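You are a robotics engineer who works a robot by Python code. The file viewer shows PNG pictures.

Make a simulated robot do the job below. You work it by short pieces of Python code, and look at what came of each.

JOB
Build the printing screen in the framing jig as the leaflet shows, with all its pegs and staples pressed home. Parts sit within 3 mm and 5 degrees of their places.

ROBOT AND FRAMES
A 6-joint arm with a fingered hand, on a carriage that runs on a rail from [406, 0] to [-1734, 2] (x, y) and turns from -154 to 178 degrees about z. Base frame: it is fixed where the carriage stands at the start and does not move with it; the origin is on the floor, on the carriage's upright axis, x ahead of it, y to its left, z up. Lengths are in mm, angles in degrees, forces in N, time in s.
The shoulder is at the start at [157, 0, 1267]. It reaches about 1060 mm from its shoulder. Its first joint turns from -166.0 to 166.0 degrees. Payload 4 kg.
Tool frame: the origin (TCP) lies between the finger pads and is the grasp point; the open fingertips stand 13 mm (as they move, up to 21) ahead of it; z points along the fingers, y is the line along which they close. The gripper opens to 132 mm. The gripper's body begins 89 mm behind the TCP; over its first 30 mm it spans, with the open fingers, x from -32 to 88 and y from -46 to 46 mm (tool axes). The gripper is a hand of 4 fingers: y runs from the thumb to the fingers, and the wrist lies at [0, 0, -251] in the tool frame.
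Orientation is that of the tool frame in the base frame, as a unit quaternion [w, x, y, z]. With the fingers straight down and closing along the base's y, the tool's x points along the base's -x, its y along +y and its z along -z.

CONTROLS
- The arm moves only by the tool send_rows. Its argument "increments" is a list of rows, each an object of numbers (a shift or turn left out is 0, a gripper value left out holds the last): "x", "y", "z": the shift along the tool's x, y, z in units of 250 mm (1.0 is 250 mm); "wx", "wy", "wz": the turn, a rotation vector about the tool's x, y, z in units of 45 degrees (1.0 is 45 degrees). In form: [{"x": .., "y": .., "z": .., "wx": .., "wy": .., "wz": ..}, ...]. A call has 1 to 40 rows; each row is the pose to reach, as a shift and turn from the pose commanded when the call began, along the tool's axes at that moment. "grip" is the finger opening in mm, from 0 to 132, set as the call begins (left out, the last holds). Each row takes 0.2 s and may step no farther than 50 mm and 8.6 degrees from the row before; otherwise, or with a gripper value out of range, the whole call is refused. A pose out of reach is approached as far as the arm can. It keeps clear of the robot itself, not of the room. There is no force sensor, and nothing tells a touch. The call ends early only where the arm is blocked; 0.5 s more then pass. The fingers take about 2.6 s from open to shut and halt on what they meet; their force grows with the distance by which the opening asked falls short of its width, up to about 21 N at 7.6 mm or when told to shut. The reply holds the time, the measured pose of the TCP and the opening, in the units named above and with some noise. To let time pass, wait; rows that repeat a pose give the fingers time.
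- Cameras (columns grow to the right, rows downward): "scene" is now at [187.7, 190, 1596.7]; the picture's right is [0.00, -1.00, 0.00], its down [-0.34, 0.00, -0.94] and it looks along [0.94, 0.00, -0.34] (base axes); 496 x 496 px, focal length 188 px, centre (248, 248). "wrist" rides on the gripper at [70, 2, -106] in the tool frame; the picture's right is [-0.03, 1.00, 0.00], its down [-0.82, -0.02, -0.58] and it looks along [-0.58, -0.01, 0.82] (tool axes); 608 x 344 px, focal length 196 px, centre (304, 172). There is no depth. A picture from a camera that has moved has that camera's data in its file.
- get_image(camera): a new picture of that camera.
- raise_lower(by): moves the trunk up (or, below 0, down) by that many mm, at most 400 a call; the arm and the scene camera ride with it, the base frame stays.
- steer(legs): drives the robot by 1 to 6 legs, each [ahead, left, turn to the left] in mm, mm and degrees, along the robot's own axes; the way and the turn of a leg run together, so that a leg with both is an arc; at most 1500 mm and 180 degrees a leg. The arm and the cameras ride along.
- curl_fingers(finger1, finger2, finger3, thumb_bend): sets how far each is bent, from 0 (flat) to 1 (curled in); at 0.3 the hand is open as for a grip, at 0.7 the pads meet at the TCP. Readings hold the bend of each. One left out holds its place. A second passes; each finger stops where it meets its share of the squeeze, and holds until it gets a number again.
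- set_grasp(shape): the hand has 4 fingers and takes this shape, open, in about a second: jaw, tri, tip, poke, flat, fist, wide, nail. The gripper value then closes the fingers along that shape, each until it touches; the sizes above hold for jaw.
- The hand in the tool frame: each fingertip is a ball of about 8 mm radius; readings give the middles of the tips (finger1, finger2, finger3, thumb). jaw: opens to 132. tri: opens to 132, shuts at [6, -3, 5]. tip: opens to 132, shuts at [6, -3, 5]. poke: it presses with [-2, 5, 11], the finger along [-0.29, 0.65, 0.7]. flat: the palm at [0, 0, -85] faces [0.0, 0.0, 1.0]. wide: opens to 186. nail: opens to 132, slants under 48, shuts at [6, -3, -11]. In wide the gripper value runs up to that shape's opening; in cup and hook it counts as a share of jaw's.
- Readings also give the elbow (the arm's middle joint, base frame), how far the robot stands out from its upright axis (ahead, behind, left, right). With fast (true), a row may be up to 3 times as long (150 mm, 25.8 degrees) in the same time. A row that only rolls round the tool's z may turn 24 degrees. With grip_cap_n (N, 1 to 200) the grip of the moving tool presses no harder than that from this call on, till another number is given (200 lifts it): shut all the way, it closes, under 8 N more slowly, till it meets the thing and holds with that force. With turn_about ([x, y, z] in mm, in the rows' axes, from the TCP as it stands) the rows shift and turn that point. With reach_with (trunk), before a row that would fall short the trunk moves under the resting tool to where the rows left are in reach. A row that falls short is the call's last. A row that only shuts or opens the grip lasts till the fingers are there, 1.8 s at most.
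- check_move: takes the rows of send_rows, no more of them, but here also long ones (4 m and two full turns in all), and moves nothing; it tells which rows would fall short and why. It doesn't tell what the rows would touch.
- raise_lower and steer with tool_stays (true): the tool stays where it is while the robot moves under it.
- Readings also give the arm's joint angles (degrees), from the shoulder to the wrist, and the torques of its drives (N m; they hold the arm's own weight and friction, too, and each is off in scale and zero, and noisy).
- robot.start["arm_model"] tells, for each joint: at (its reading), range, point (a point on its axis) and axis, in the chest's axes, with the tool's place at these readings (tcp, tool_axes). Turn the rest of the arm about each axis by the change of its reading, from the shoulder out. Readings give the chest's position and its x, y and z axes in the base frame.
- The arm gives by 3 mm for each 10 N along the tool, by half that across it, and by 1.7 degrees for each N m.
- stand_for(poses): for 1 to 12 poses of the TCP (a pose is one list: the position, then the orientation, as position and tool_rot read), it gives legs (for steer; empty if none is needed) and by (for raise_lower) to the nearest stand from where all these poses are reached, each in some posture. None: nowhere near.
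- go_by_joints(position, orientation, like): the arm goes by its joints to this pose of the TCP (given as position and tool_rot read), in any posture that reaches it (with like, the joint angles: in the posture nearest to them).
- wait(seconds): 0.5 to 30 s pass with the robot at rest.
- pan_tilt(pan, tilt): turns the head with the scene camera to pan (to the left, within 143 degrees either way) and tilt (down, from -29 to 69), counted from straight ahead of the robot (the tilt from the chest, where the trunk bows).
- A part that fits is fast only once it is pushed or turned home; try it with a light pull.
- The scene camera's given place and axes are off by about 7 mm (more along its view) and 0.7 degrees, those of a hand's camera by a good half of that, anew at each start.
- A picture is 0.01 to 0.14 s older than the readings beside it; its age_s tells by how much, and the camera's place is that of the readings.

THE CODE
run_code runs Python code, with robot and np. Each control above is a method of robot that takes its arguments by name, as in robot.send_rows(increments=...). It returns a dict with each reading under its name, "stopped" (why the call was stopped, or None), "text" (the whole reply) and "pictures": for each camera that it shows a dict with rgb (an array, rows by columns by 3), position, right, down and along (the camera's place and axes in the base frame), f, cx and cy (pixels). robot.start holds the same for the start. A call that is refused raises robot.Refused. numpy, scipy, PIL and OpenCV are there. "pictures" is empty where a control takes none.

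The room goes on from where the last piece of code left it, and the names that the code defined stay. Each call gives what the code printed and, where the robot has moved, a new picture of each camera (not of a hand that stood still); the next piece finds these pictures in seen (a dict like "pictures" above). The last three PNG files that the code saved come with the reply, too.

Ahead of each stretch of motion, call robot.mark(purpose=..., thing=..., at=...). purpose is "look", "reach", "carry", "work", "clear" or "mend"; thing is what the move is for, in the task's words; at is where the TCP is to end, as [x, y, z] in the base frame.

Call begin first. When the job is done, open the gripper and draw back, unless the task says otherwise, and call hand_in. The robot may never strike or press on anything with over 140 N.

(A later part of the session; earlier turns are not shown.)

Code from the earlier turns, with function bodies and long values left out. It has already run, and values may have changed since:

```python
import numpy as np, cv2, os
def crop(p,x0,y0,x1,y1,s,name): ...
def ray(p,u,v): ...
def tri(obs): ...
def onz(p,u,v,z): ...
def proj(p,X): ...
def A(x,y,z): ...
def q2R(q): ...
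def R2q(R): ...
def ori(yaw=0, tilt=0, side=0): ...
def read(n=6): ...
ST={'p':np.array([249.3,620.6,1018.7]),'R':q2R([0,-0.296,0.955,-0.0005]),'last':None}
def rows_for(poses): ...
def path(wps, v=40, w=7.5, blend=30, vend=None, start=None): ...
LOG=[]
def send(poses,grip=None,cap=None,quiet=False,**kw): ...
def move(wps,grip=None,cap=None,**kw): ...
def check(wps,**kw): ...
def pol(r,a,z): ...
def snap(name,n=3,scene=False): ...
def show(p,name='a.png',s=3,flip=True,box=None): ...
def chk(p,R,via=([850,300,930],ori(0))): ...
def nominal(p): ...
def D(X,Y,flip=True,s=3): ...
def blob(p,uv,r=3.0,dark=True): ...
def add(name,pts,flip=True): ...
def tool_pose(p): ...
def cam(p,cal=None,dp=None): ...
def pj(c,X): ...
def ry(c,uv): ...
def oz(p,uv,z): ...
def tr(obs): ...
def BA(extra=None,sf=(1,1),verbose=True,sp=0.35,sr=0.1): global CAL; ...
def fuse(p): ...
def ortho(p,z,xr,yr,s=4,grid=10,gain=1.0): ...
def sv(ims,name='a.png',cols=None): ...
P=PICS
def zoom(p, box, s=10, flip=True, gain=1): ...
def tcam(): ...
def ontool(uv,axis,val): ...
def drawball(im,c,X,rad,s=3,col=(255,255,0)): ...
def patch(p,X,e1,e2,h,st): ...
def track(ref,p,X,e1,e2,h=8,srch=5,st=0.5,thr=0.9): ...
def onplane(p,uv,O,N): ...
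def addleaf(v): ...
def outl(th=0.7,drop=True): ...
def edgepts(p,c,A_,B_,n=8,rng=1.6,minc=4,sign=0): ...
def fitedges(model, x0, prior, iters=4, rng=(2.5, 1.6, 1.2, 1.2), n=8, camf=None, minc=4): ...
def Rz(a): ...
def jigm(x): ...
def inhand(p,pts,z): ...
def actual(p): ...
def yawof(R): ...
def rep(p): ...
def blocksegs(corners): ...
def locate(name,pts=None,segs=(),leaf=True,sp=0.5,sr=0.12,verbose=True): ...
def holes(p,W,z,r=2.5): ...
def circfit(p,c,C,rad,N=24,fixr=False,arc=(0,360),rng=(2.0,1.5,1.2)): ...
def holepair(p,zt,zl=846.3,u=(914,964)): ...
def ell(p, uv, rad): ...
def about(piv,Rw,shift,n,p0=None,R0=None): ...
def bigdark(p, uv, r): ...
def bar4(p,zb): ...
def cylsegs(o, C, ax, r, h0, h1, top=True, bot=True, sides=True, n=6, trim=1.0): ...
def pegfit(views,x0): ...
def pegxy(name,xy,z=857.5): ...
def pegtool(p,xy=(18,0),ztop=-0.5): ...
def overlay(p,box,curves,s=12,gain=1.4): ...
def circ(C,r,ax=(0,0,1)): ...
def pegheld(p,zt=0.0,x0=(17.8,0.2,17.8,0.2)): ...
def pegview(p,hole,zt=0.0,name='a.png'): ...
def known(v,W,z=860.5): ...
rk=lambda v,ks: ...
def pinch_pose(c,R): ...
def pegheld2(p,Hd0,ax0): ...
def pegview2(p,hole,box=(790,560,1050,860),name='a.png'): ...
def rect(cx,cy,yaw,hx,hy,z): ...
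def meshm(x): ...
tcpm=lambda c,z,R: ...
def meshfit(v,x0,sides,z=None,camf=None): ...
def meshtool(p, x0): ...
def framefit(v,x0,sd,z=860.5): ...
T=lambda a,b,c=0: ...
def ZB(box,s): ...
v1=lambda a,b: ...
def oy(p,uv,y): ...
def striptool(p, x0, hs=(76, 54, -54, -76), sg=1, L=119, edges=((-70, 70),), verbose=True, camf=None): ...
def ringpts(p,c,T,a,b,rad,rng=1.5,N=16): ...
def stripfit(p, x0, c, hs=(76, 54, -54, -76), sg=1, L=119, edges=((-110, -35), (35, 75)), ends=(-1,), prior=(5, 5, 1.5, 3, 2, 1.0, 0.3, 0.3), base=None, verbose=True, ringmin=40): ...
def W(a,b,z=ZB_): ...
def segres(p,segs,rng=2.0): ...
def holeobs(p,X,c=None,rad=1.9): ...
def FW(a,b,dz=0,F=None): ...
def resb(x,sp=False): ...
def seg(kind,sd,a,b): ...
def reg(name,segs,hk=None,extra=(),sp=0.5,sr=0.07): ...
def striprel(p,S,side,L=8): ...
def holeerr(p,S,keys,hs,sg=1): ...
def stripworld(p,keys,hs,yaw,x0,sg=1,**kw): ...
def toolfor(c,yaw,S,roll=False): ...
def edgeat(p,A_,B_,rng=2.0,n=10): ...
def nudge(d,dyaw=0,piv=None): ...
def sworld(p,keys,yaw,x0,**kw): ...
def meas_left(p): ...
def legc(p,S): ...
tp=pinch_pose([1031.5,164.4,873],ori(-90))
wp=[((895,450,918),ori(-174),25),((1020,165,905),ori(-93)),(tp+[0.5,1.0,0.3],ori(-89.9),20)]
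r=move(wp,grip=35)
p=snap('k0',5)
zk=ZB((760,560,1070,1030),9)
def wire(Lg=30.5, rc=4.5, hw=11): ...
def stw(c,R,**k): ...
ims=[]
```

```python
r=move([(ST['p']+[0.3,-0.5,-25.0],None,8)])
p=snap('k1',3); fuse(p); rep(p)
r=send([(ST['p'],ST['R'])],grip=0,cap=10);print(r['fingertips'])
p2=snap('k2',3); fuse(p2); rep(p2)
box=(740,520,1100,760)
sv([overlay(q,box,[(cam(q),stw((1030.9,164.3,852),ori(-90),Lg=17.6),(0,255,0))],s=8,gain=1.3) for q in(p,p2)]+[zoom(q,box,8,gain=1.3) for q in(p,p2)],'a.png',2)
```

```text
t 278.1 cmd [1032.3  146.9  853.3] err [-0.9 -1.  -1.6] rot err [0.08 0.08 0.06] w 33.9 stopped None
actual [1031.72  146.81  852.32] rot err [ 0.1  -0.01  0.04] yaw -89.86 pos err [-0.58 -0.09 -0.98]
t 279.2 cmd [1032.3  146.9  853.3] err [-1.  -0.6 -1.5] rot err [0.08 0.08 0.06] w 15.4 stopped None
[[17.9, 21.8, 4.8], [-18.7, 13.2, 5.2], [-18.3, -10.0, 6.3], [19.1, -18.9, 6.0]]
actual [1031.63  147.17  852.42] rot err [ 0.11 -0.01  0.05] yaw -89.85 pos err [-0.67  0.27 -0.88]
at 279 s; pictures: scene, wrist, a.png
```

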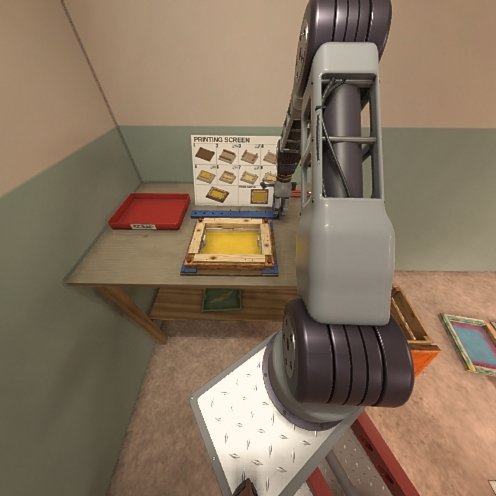

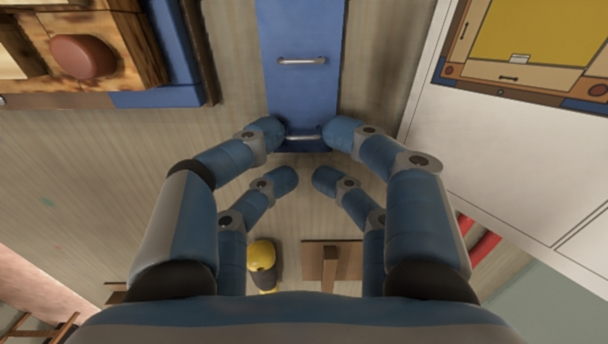

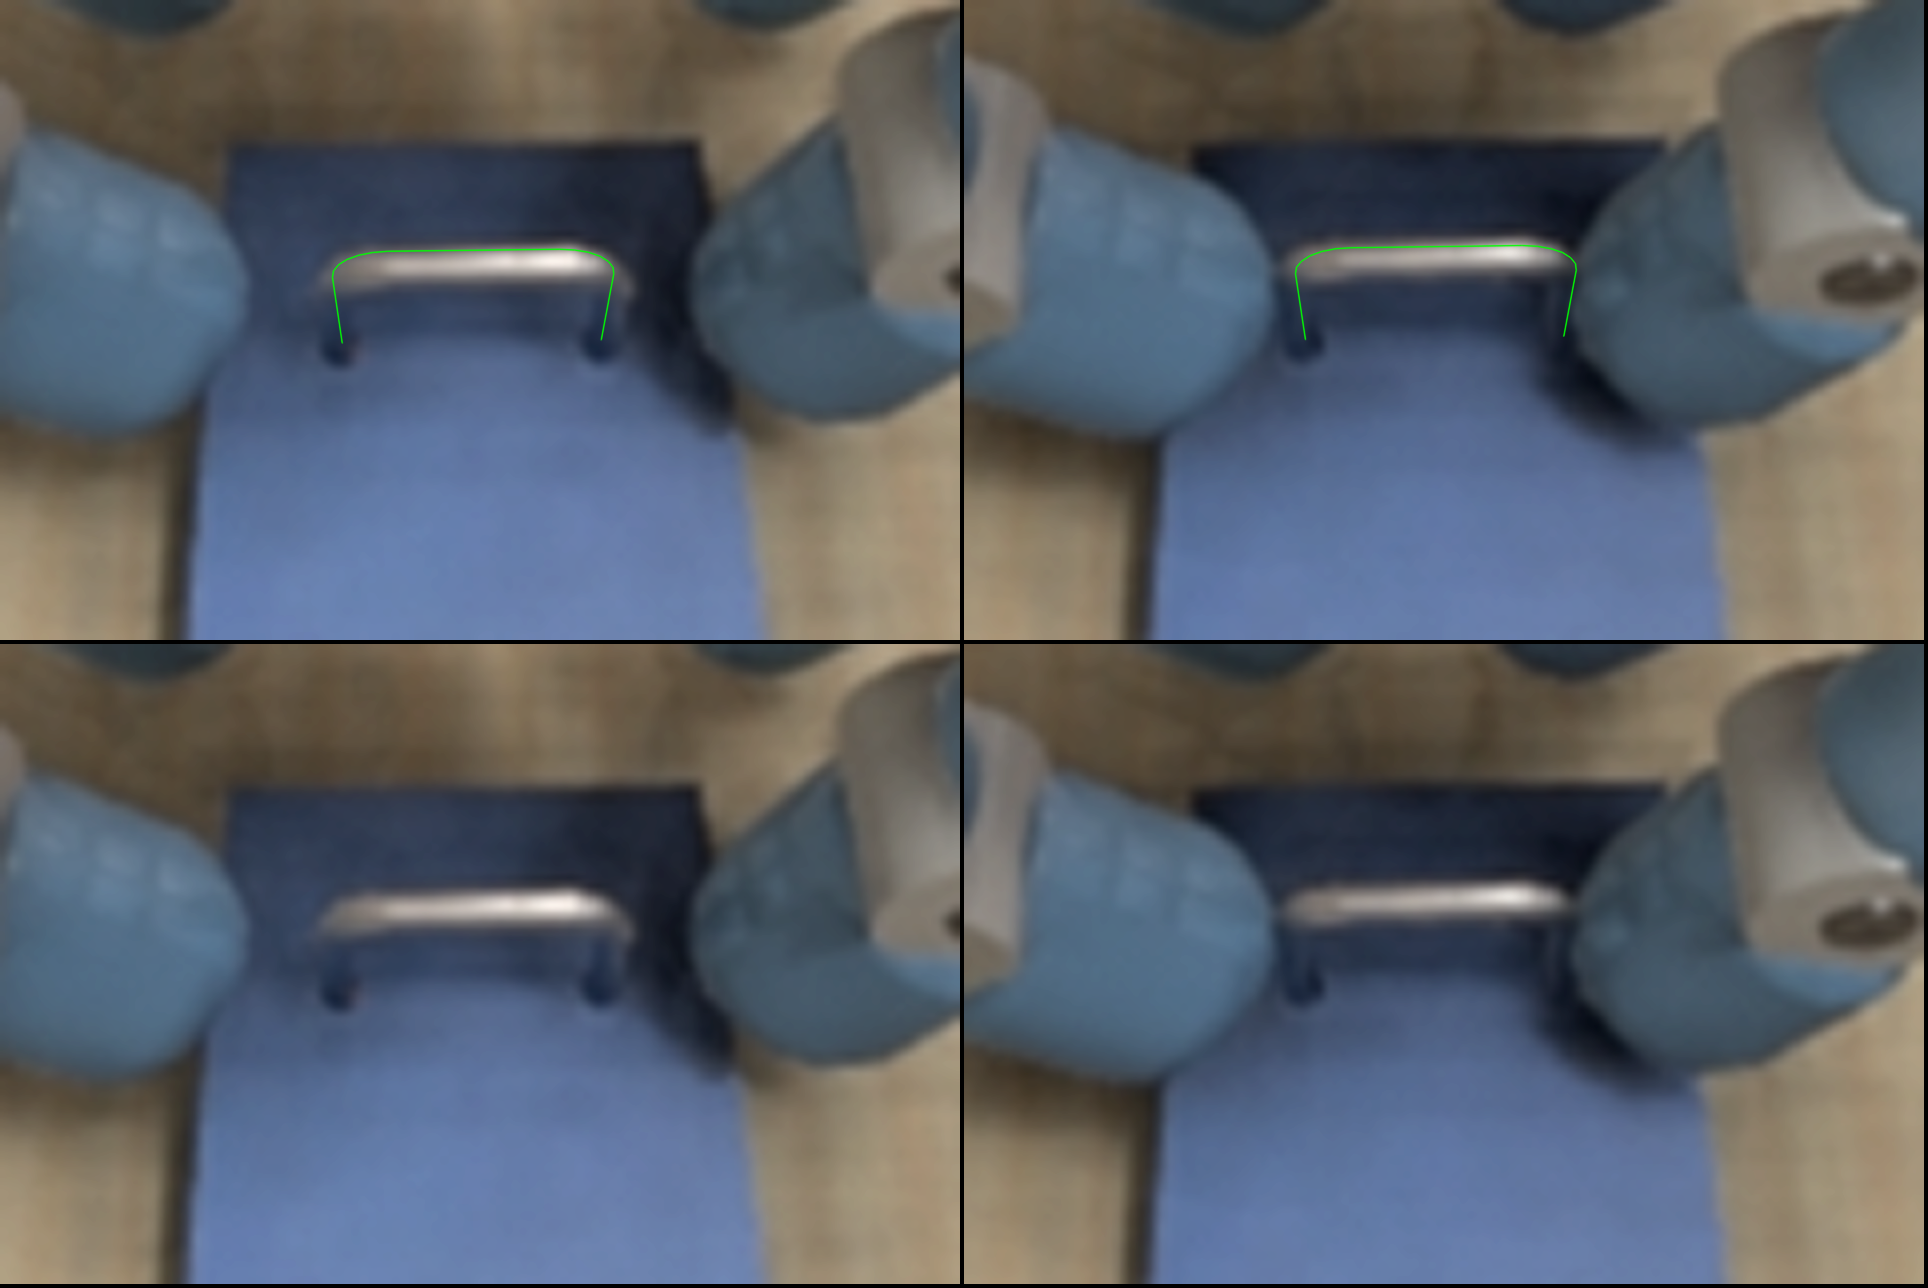

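```python
robot.mark(purpose='carry',thing='staple',at=[836.7,191.5,887])
r=move([(ST['p']+[0,0,18],None,5),(ST['p']+[0,0,56],None,15)]);print(r['fingertips'])
p=snap('k3',5); fuse(p); rep(p)
box=(740,520,1100,760)
sv([zoom(p,box,14,gain=1.3)],'a.png',1)
```

```text
t 281.3 cmd [1032.3  146.9  909.3] err [-1.9 -1.5 -1.5] rot err [ 0.08 -0.08  0.06] w 0.1 stopped None
[[17.1, 6.4, 5.0], [-17.4, 6.3, 5.1], [-18.4, -5.2, 5.0], [19.4, -5.5, 4.7]]
actual [1030.76  145.51  909.13] rot err [ 0.1  -0.08  0.05] yaw -89.85 pos err [-1.54 -1.39 -0.17]
at 281 s; pictures: scene, wrist, a.png
```

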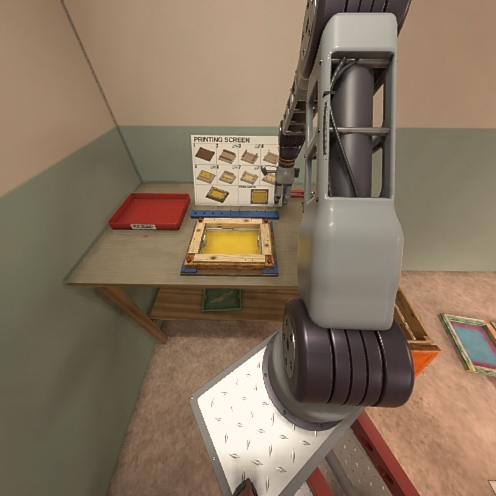

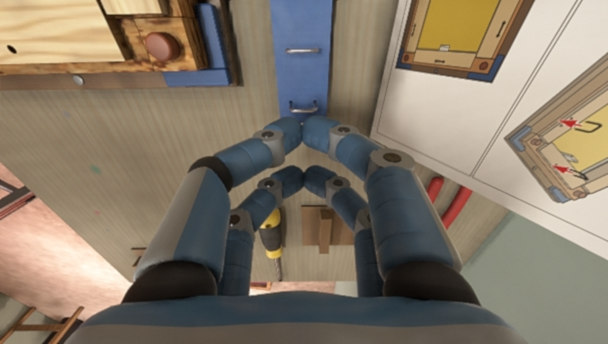

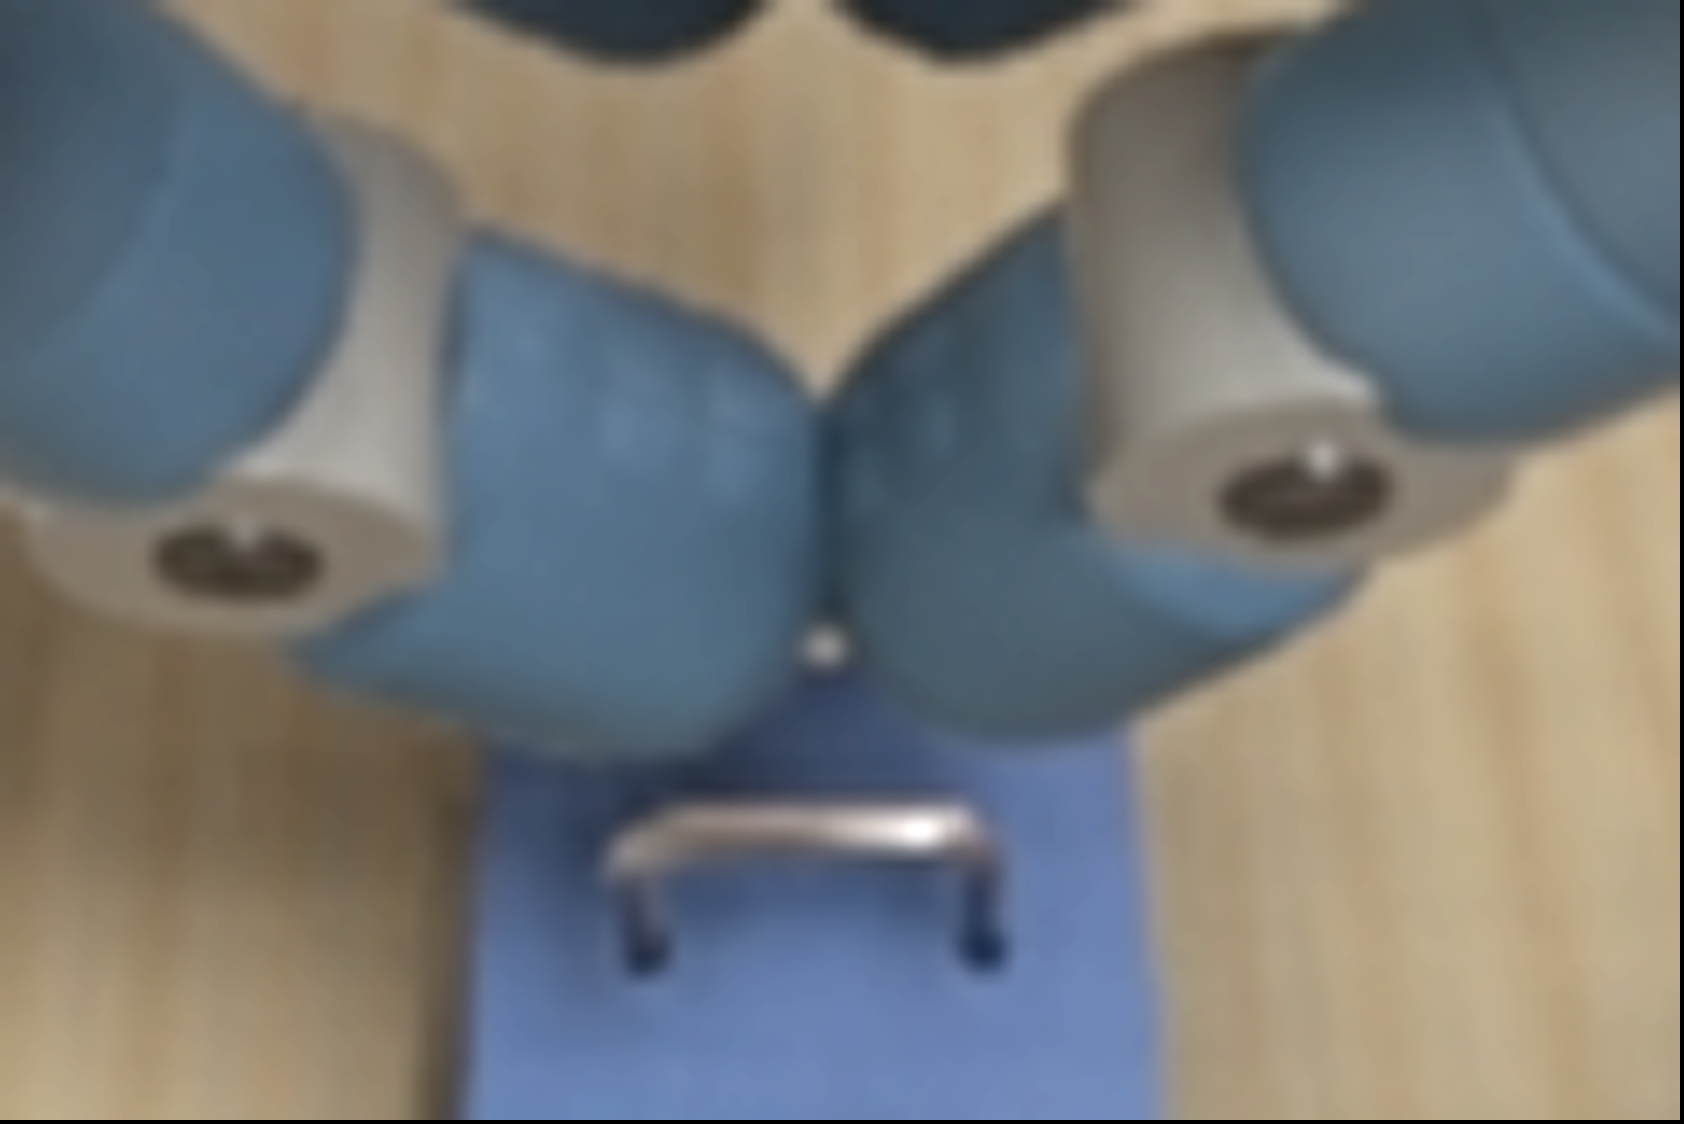

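```python
for k in ['t2','t3','t4','t5','u1','u2','u3','v2','v3','v4','w1','w2','w3','w4','k1','k2','k3']:
    print(k,P[k].get('tips'))
for L_ in LOG[-4:]: print(L_[0].round(1),L_[2],L_[4],L_[5])
q=P['k2'];box=(740,520,1100,760)
c_=tcam();cv=[]
for t_ in q['tips']:
    t_=np.array(t_);cv.append((c_,circ(t_,8,(t_-c_[0])/np.linalg.norm(t_-c_[0])),(0,255,0)))
sv([overlay(q,(700,420,1140,760),cv,s=10,gain=1.4)],'a.png')
```

```text
t2 [[17.4, 20.3, 4.2], [-18.0, 20.8, 5.3], [-17.5, -21.5, 5.1], [18.1, -21.2, 6.5]]
t3 [[18.6, 16.0, 5.8], [-18.0, 8.6, 6.6], [-18.6, -8.7, 5.1], [18.2, -14.3, 5.6]]
t4 [[18.1, 12.6, 5.0], [-17.7, 4.5, 4.6], [-18.1, -5.3, 4.3], [18.0, -13.3, 4.5]]
t5 [[18.1, 12.6, 5.0], [-17.7, 4.5, 4.6], [-18.1, -5.3, 4.3], [18.0, -13.3, 4.5]]
u1 [[18.0, 20.7, 5.1], [-19.0, 20.7, 6.3], [-18.2, -21.3, 5.4], [17.5, -21.0, 6.3]]
u2 [[18.0, 20.7, 5.1], [-19.0, 20.7, 6.3], [-18.2, -21.3, 5.4], [17.5, -21.0, 6.3]]
u3 [[17.4, 14.5, 4.5], [-18.0, 4.7, 4.0], [-17.6, -6.3, 3.9], [18.5, -10.5, 5.1]]
v2 [[18.3, 21.2, 5.1], [-17.8, 21.1, 5.6], [-17.9, -21.6, 4.7], [18.8, -21.4, 4.4]]
v3 [[18.2, 16.2, 4.3], [-18.0, 4.1, 4.2], [-17.9, -6.1, 4.3], [18.8, -9.6, 5.1]]
v4 [[18.2, 16.2, 4.3], [-18.0, 4.1, 4.2], [-17.9, -6.1, 4.3], [18.8, -9.6, 5.1]]
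w1 [[18.6, 21.0, 4.4], [-18.0, 20.8, 5.3], [-18.6, -20.5, 5.1], [18.3, -21.0, 5.0]]
w2 [[18.6, 21.0, 4.4], [-18.0, 20.8, 5.3], [-18.6, -20.5, 5.1], [18.3, -21.0, 5.0]]
w3 [[18.6, 13.4, 4.4], [-17.9, 4.3, 5.4], [-17.5, -6.4, 4.7], [17.9, -12.6, 5.1]]
w4 [[18.6, 13.4, 4.4], [-17.9, 4.3, 5.4], [-17.5, -6.4, 4.7], [17.9, -12.6, 5.1]]
k1 [[18.4, 24.4, 4.8], [-18.4, 24.8, 4.8], [-17.8, -24.2, 4.8], [19.7, -25.3, 6.6]]
k2 [[17.9, 21.8, 4.8], [-18.7, 13.2, 5.2], [-18.3, -10.0, 6.3], [19.1, -18.9, 6.0]]
k3 [[17.1, 6.4, 5.0], [-17.4, 6.3, 5.1], [-18.4, -5.2, 5.0], [19.4, -5.5, 4.7]]
[1032.   147.4  878.3] [1030.2, 146.4, 877.5] [35.8, 43.2, 0.0, 90.9, 0.2, 46.0, -1.6] [-2.01, -36.96, 0.72, -10.12, -0.25, 0.02, 0.18]
[1032.3  146.9  853.3] [1031.4, 145.9, 851.7] [35.9, 45.4, 0.0, 91.0, 0.1, 43.6, -1.6] [-2.63, -37.13, 0.53, -9.57, -0.17, 0.02, 0.21]
[1032.3  146.9  853.3] [1031.3, 146.3, 851.8] [35.9, 45.4, 0.0, 91.0, 0.2, 43.6, -1.6] [-1.7, -36.68, 0.56, -10.24, -0.25, -0.04, 0.17]
[1032.3  146.9  909.3] [1030.4, 145.4, 907.8] [36.0, 40.7, 0.0, 90.0, 0.1, 49.3, -1.7] [-1.3, -35.82, 0.85, -11.17, -0.22, 0.22, 0.18]
at 281 s; pictures: a.png
```

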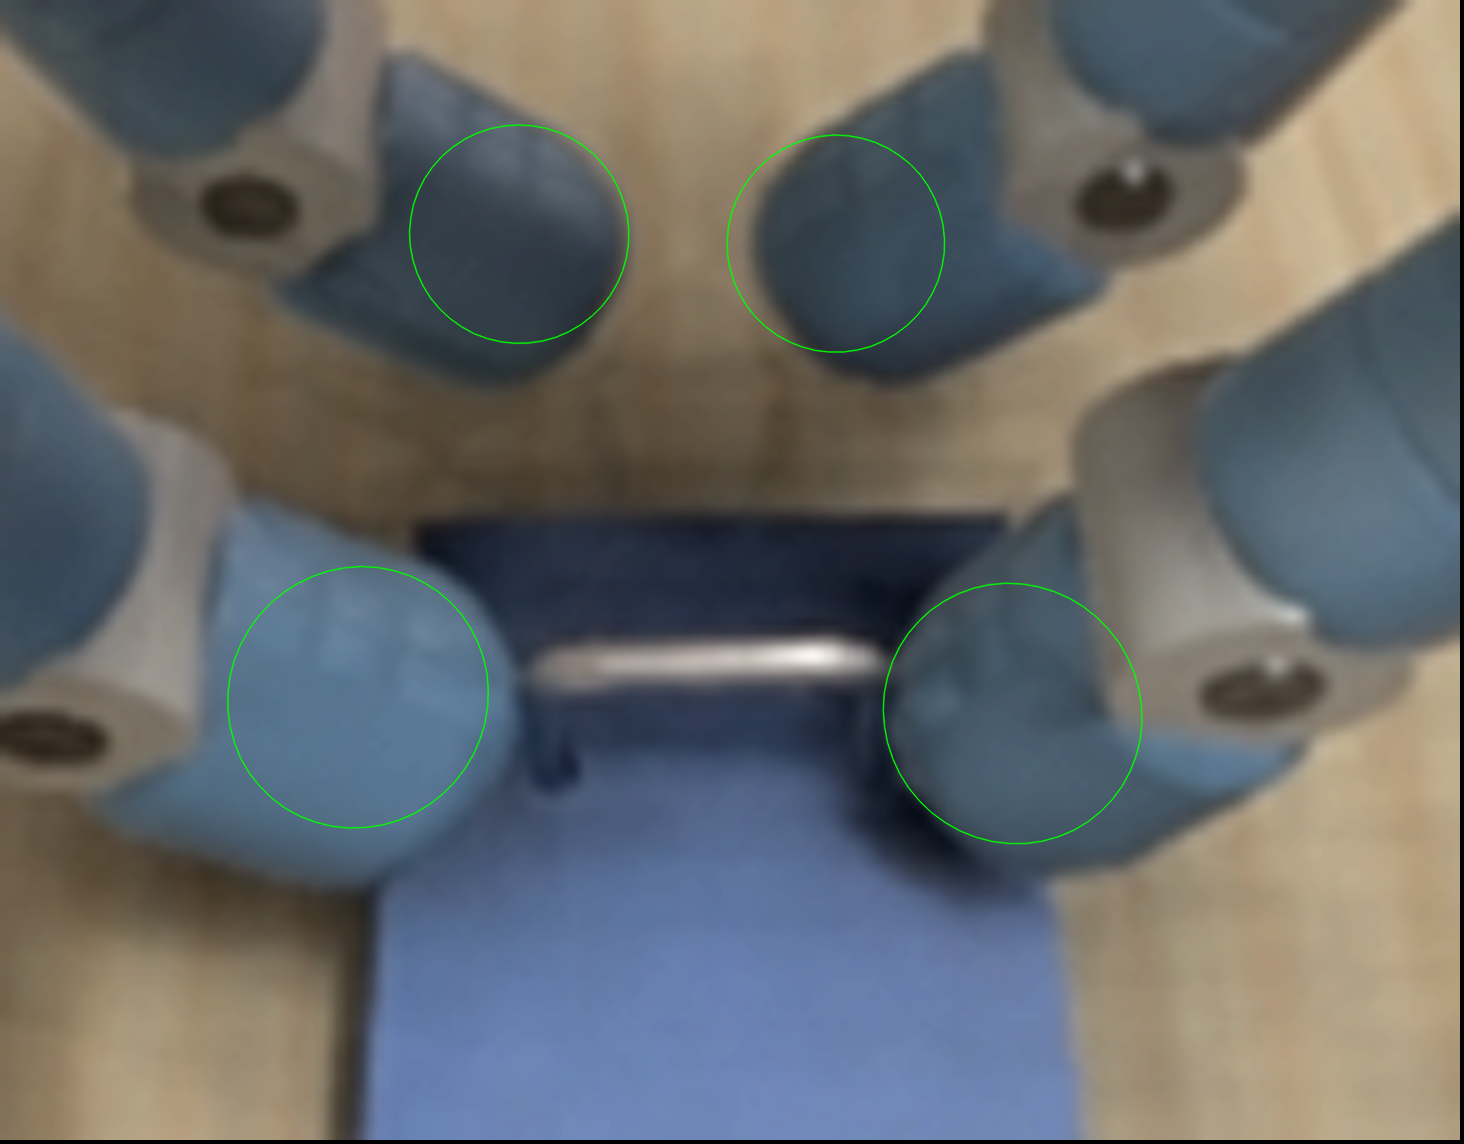

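```python
robot.mark(purpose='mend',thing='staple',at=[1031.7,146.6,851])
r=move([((1032.0,146.9,868),None,9),((1032.0,146.9,851.8),None,6)],grip=35);print(r['fingertips'])
p=snap('k4',3); fuse(p); rep(p)
def stool(p,box=(740,520,1100,760),c=(18,0,0),s=8,Lg=17.6): return overlay(p,box,[(tcam(),wire(Lg=Lg)+c,(0,255,0))],s=s,gain=1.3)
sv([stool(p,c=(18.3,0,-1)),zoom(p,(740,520,1100,760),8,gain=1.3)],'a.png',2)
```

```text
t 283.5 cmd [1032.   146.9  851.8] err [-0.7 -0.1 -0.3] rot err [0.08 0.08 0.06] w 36.0 stopped None
[[18.2, 25.7, 4.5], [-18.0, 25.3, 4.9], [-17.3, -24.4, 5.1], [19.1, -25.2, 5.4]]
actual [1031.46  146.78  851.78] rot err [0.06 0.06 0.05] yaw -89.85 pos err [-0.54 -0.12 -0.02]
at 284 s; pictures: scene, wrist, a.png
```

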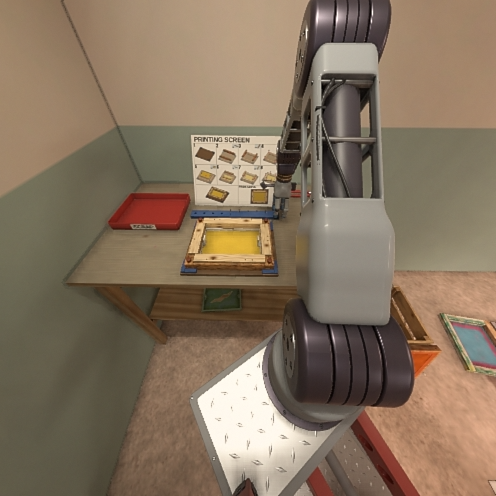

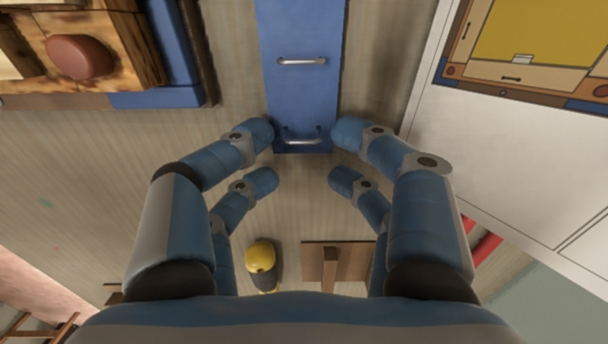

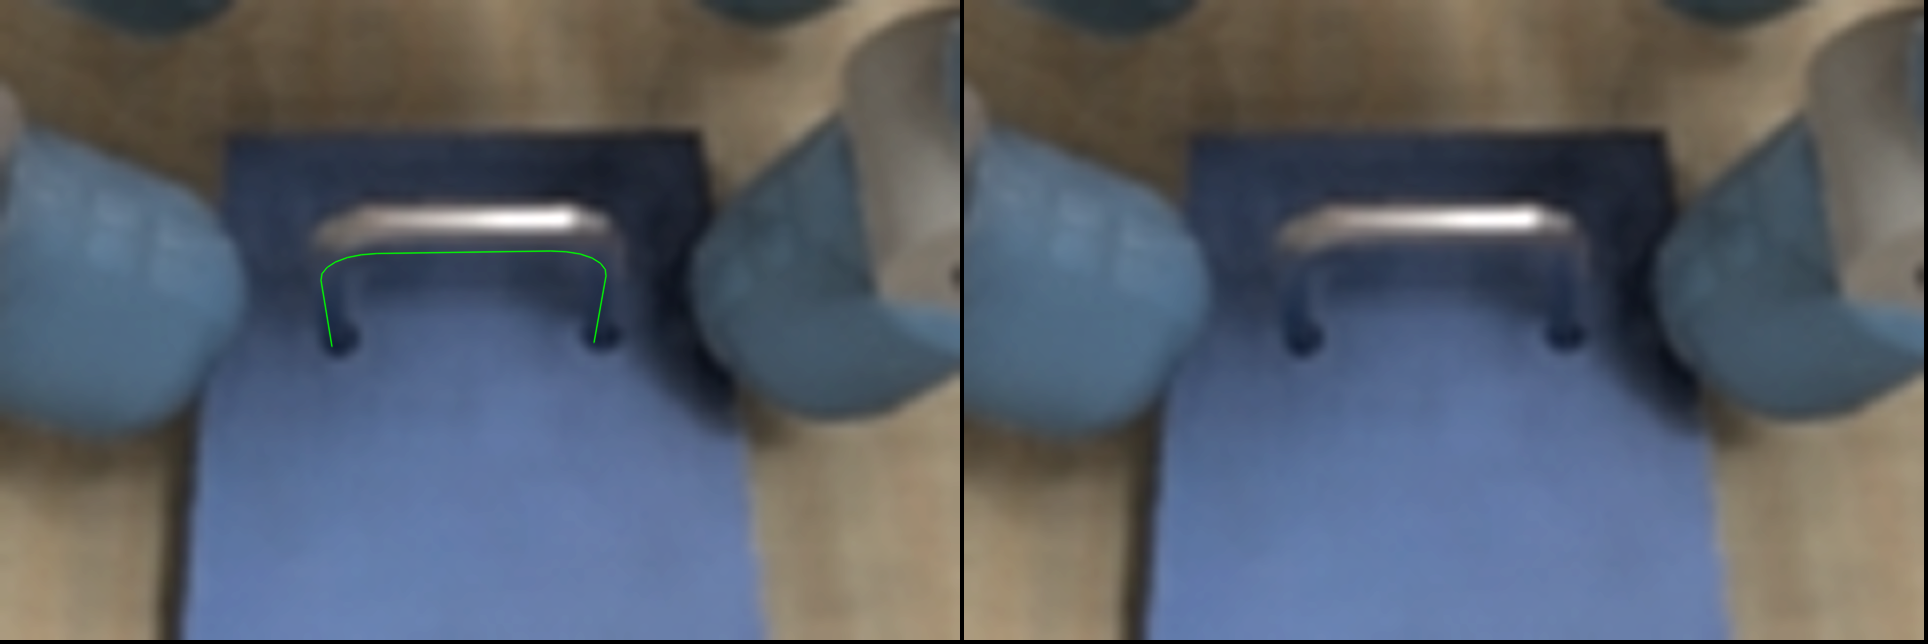

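```python
r=move([(ST['p']+[0,-1.3,-0.6],None,2)])
r=send([(ST['p'],ST['R'])]*8,grip=0,cap=14);print(r['fingertips'])
p=snap('k5',3); fuse(p); rep(p)
sv([stool(p,c=(18.3,0,-1.5)),zoom(p,(740,520,1100,760),8,gain=1.3)],'a.png',2)
```

```text
t 284.6 cmd [1032.   145.6  851.2] err [-0.3 -1.2 -1.1] rot err [ 0.08 -0.08  0.06] w 36.0 stopped None
t 287.2 cmd [1032.   145.6  851.2] err [-1.   0.8 -0.9] rot err [ 0.08 -0.08  0.06] w 14.2 stopped None
[[18.9, 15.8, 4.2], [-18.6, 4.3, 5.5], [-17.4, -5.9, 4.6], [19.6, -17.4, 4.0]]
actual [1031.91  146.64  850.97] rot err [ 0.07 -0.1   0.03] yaw -89.87 pos err [-0.09  1.04 -0.23]
at 287 s; pictures: scene, wrist, a.png
```

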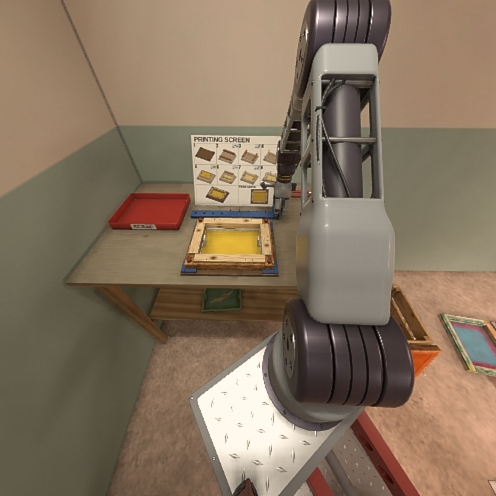

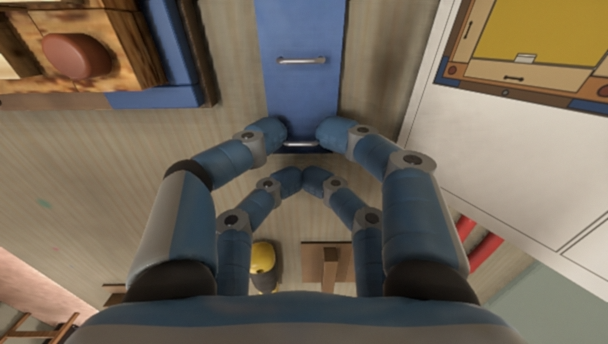

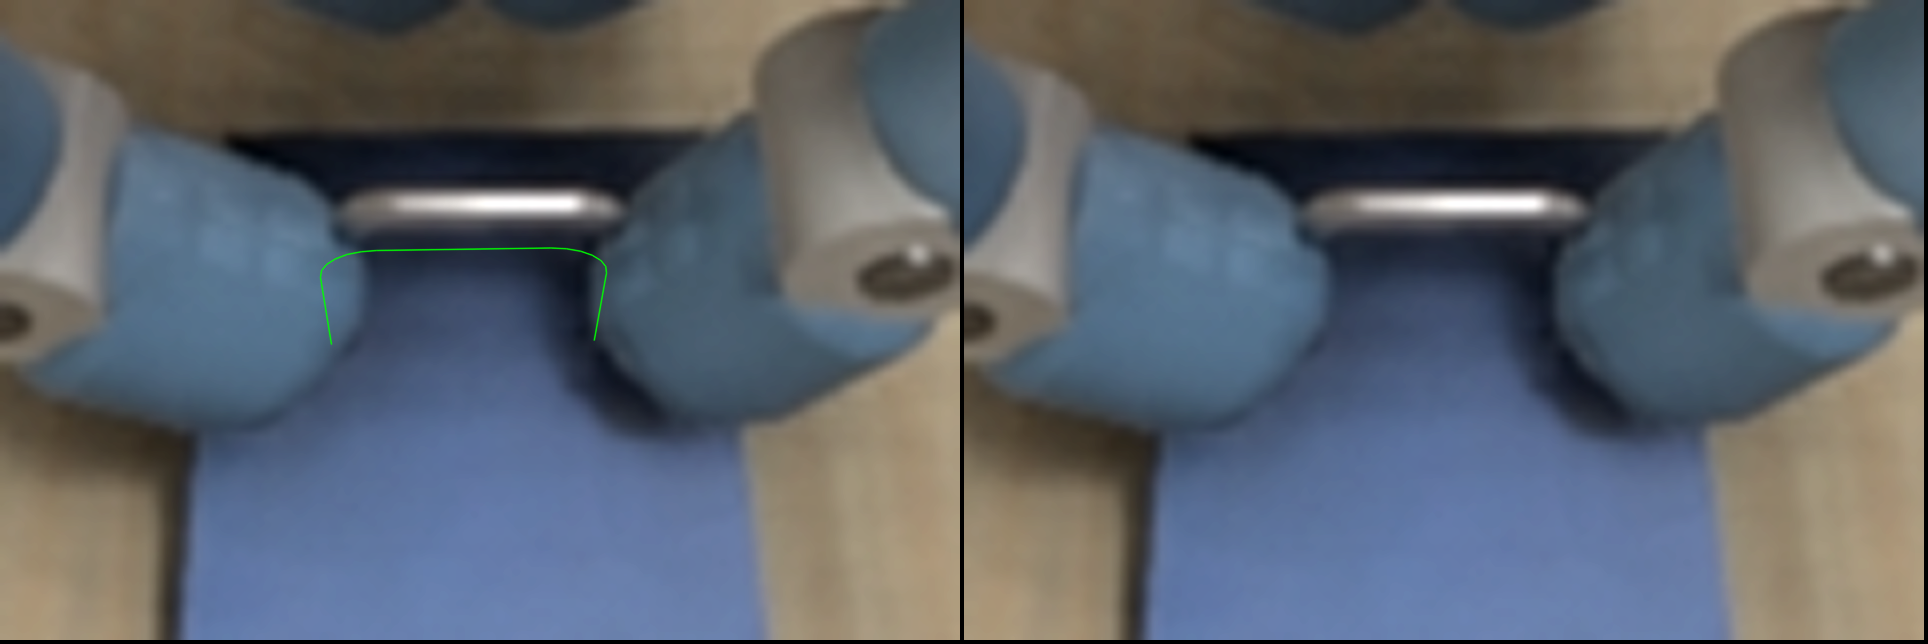

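```python
r=robot.wait(seconds=2);ST['last']=r;print(r['position'],r['fingertips'])
p6=snap('k6',3); fuse(p6); rep(p6)
box=(800,540,1040,720)
sv([zoom(P['k4'],box,8,gain=1.6),zoom(P['k5'],box,8,gain=1.6),zoom(p6,box,8,gain=1.6)],'a.png',3)
```

```text
[1031.0, 146.3, 850.3] [[18.9, 15.8, 4.2], [-18.6, 4.3, 5.5], [-17.4, -5.9, 4.6], [19.6, -17.4, 4.0]]
actual [1031.91  146.56  850.96] rot err [ 0.07 -0.1   0.03] yaw -89.87 pos err [-0.09  0.96 -0.24]
at 289 s; pictures: scene, wrist, a.png
```

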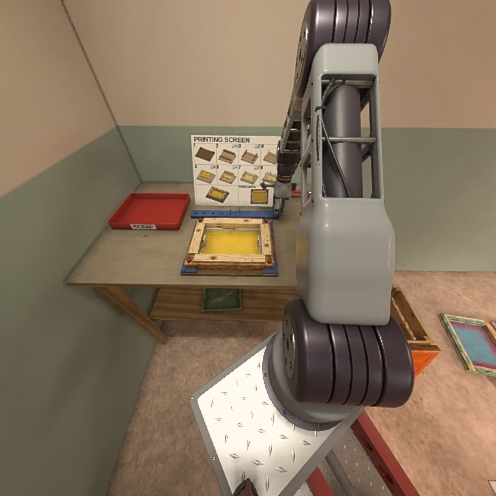

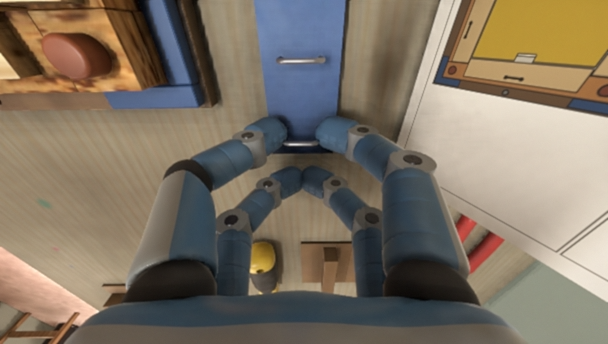

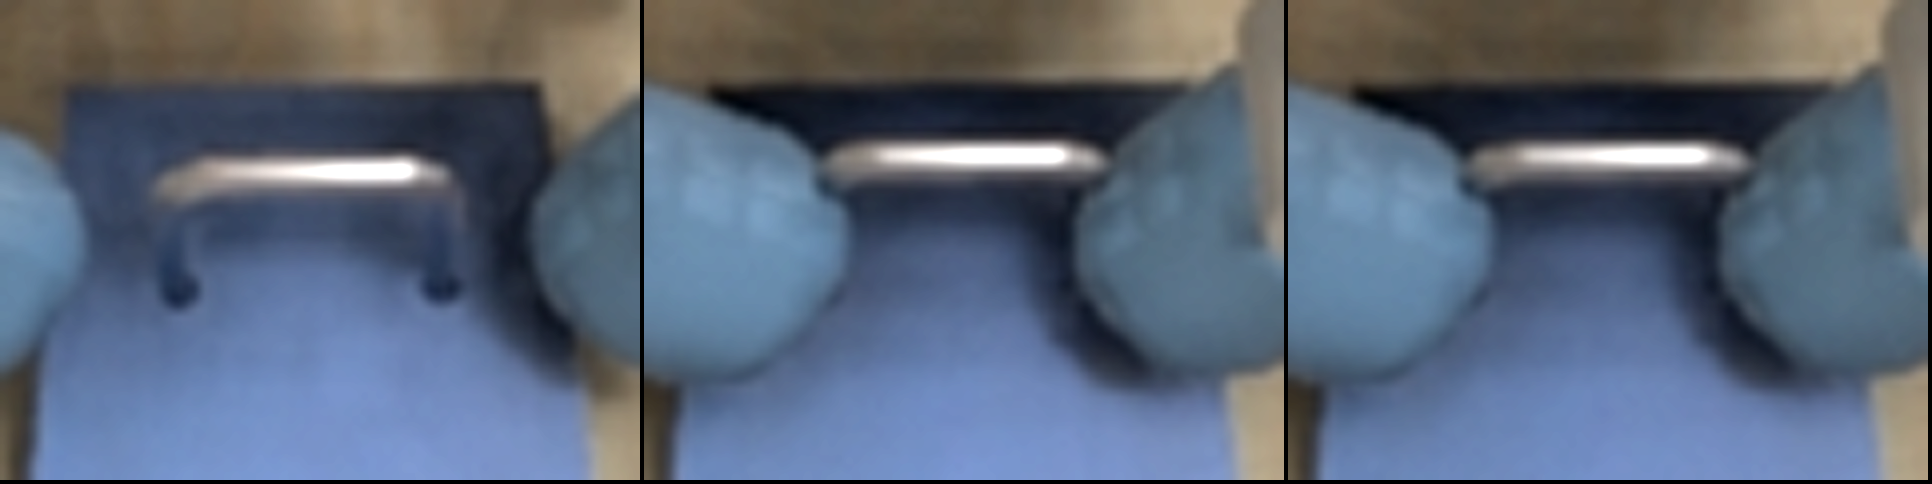

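```python
robot.mark(purpose='carry',thing='staple',at=[836.7,191.5,887])
r=move([(ST['p']+[0,0.3,9],None,2.5)]);print(r['fingertips'])
p=snap('k7',3); fuse(p); rep(p)
box=(800,540,1040,760)
sv([zoom(P['k6'],box,10,gain=1.6),zoom(p,box,10,gain=1.6)],'a.png',2)
```

```text
t 290.8 cmd [1032.   145.9  860.2] err [ 0.9  2.4 -1.4] rot err [ 0.16 -0.16 -0.02] w 9.6 stopped None
[[17.5, 11.0, 3.0], [-18.6, 4.3, 5.5], [-17.4, -5.9, 4.6], [19.3, -5.6, 0.2]]
actual [1032.7   149.03  859.08] rot err [ 0.18 -0.2  -0.04] yaw -89.94 pos err [ 0.7   3.13 -1.12]
at 291 s; pictures: scene, wrist, a.png
```

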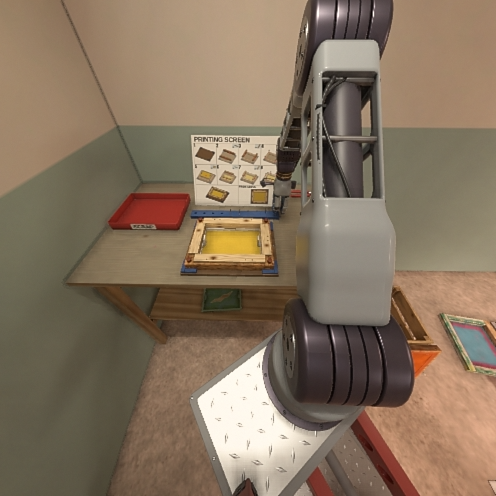

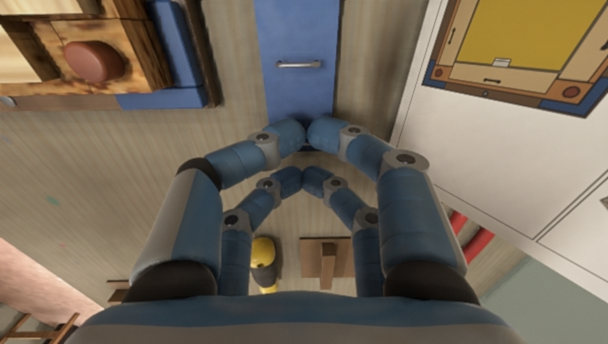

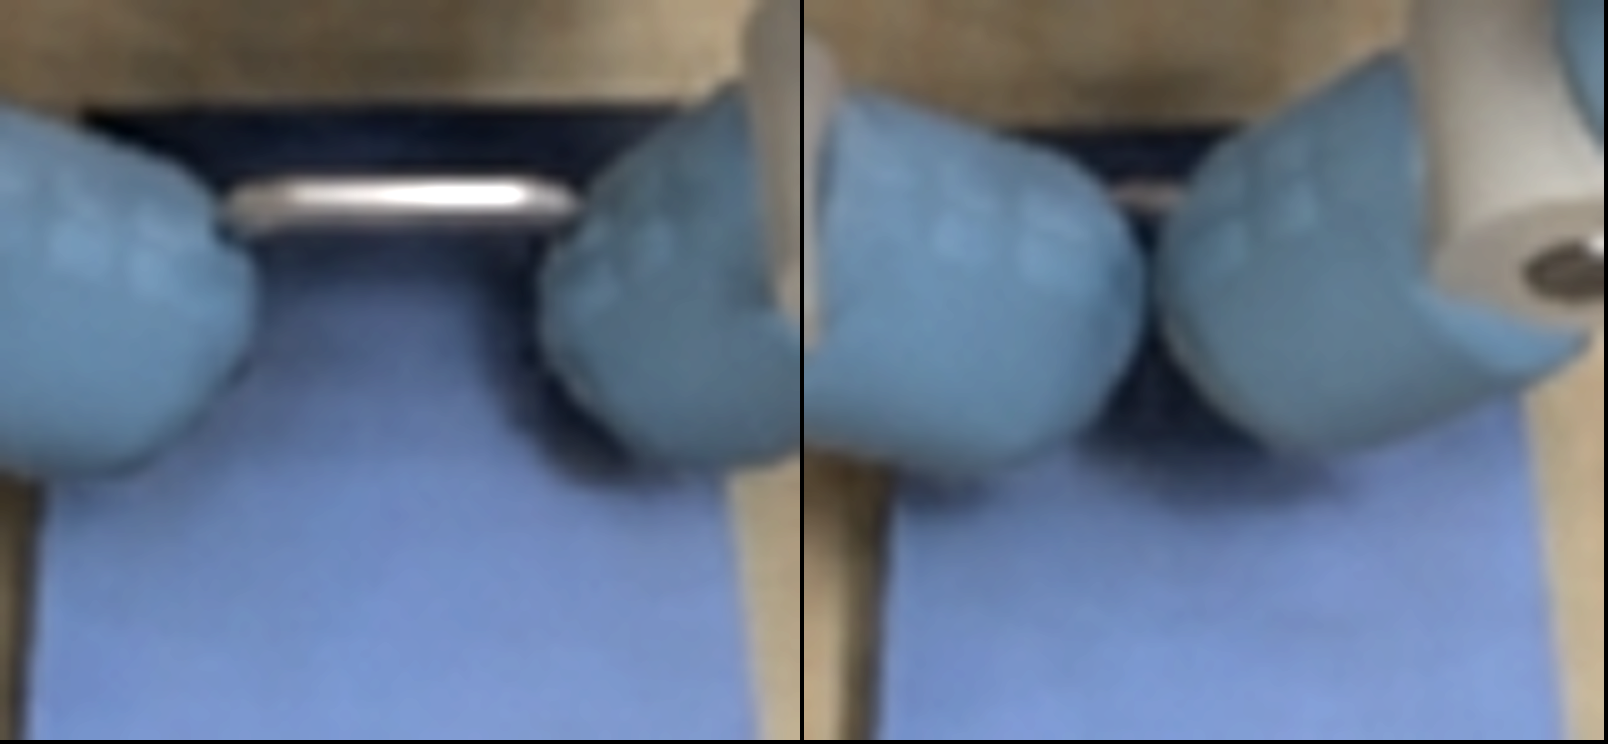

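```python
tp=pinch_pose([1031.2,164.2,868],ori(0));print(tp)
robot.mark(purpose='mend',thing='staple',at=[tp[0],tp[1],853])
r=send([(ST['p'],ST['R'])],grip=26);print(r['fingertips'])
wp=[((1032,146.5,880),ori(-90),10),((1044,151,880),ori(-45)),(tp+[0.8,0.8,0.5],ori(0.1))]
check(wp);r=move(wp,grip=14);print(r['fingertips'])
p=snap('k8',4); fuse(p); rep(p);show(p,'a.png',3)
box=(780,520,1060,780)
sv([overlay(p,box,[(cam(p),stw((1031.2,164.2,852),ori(90),Lg=17.6),(0,255,0))],s=10,gain=1.3),zoom(p,box,10,gain=1.3)],'b.png',2)
```

```text
[1049.2  164.2  873. ]
t 292.1 cmd [1032.   145.9  860.2] err [-1.3  0.5 -1. ] rot err [ 0.08  0.24 -0.1 ] w 27.3 stopped None
[[18.1, 20.5, 4.6], [-18.1, 20.5, 5.5], [-18.0, -20.3, 5.0], [18.5, -26.3, 6.9]]
every row is in reach
fingertips at the last pose, as now bent (base frame): [[1031.0, 185.0, 868.0], [1067.0, 185.0, 868.0], [1067.0, 144.0, 868.0], [1031.0, 137.0, 866.0]]
t 295.7 cmd [1050.   165.   873.5] err [-0.3 -0.3 -0.7] rot err [ 0.   0.  -0.1] w 14.5 stopped None
[[17.6, 13.9, 5.6], [-17.6, 14.6, 4.9], [-18.1, -15.5, 4.7], [17.6, -14.9, 5.1]]
actual [1049.68  164.75  873.27] rot err [ 0.04  0.06 -0.11] yaw -0.01 pos err [-0.32 -0.25 -0.23]
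at 296 s; pictures: scene, wrist, a.png, b.png
```

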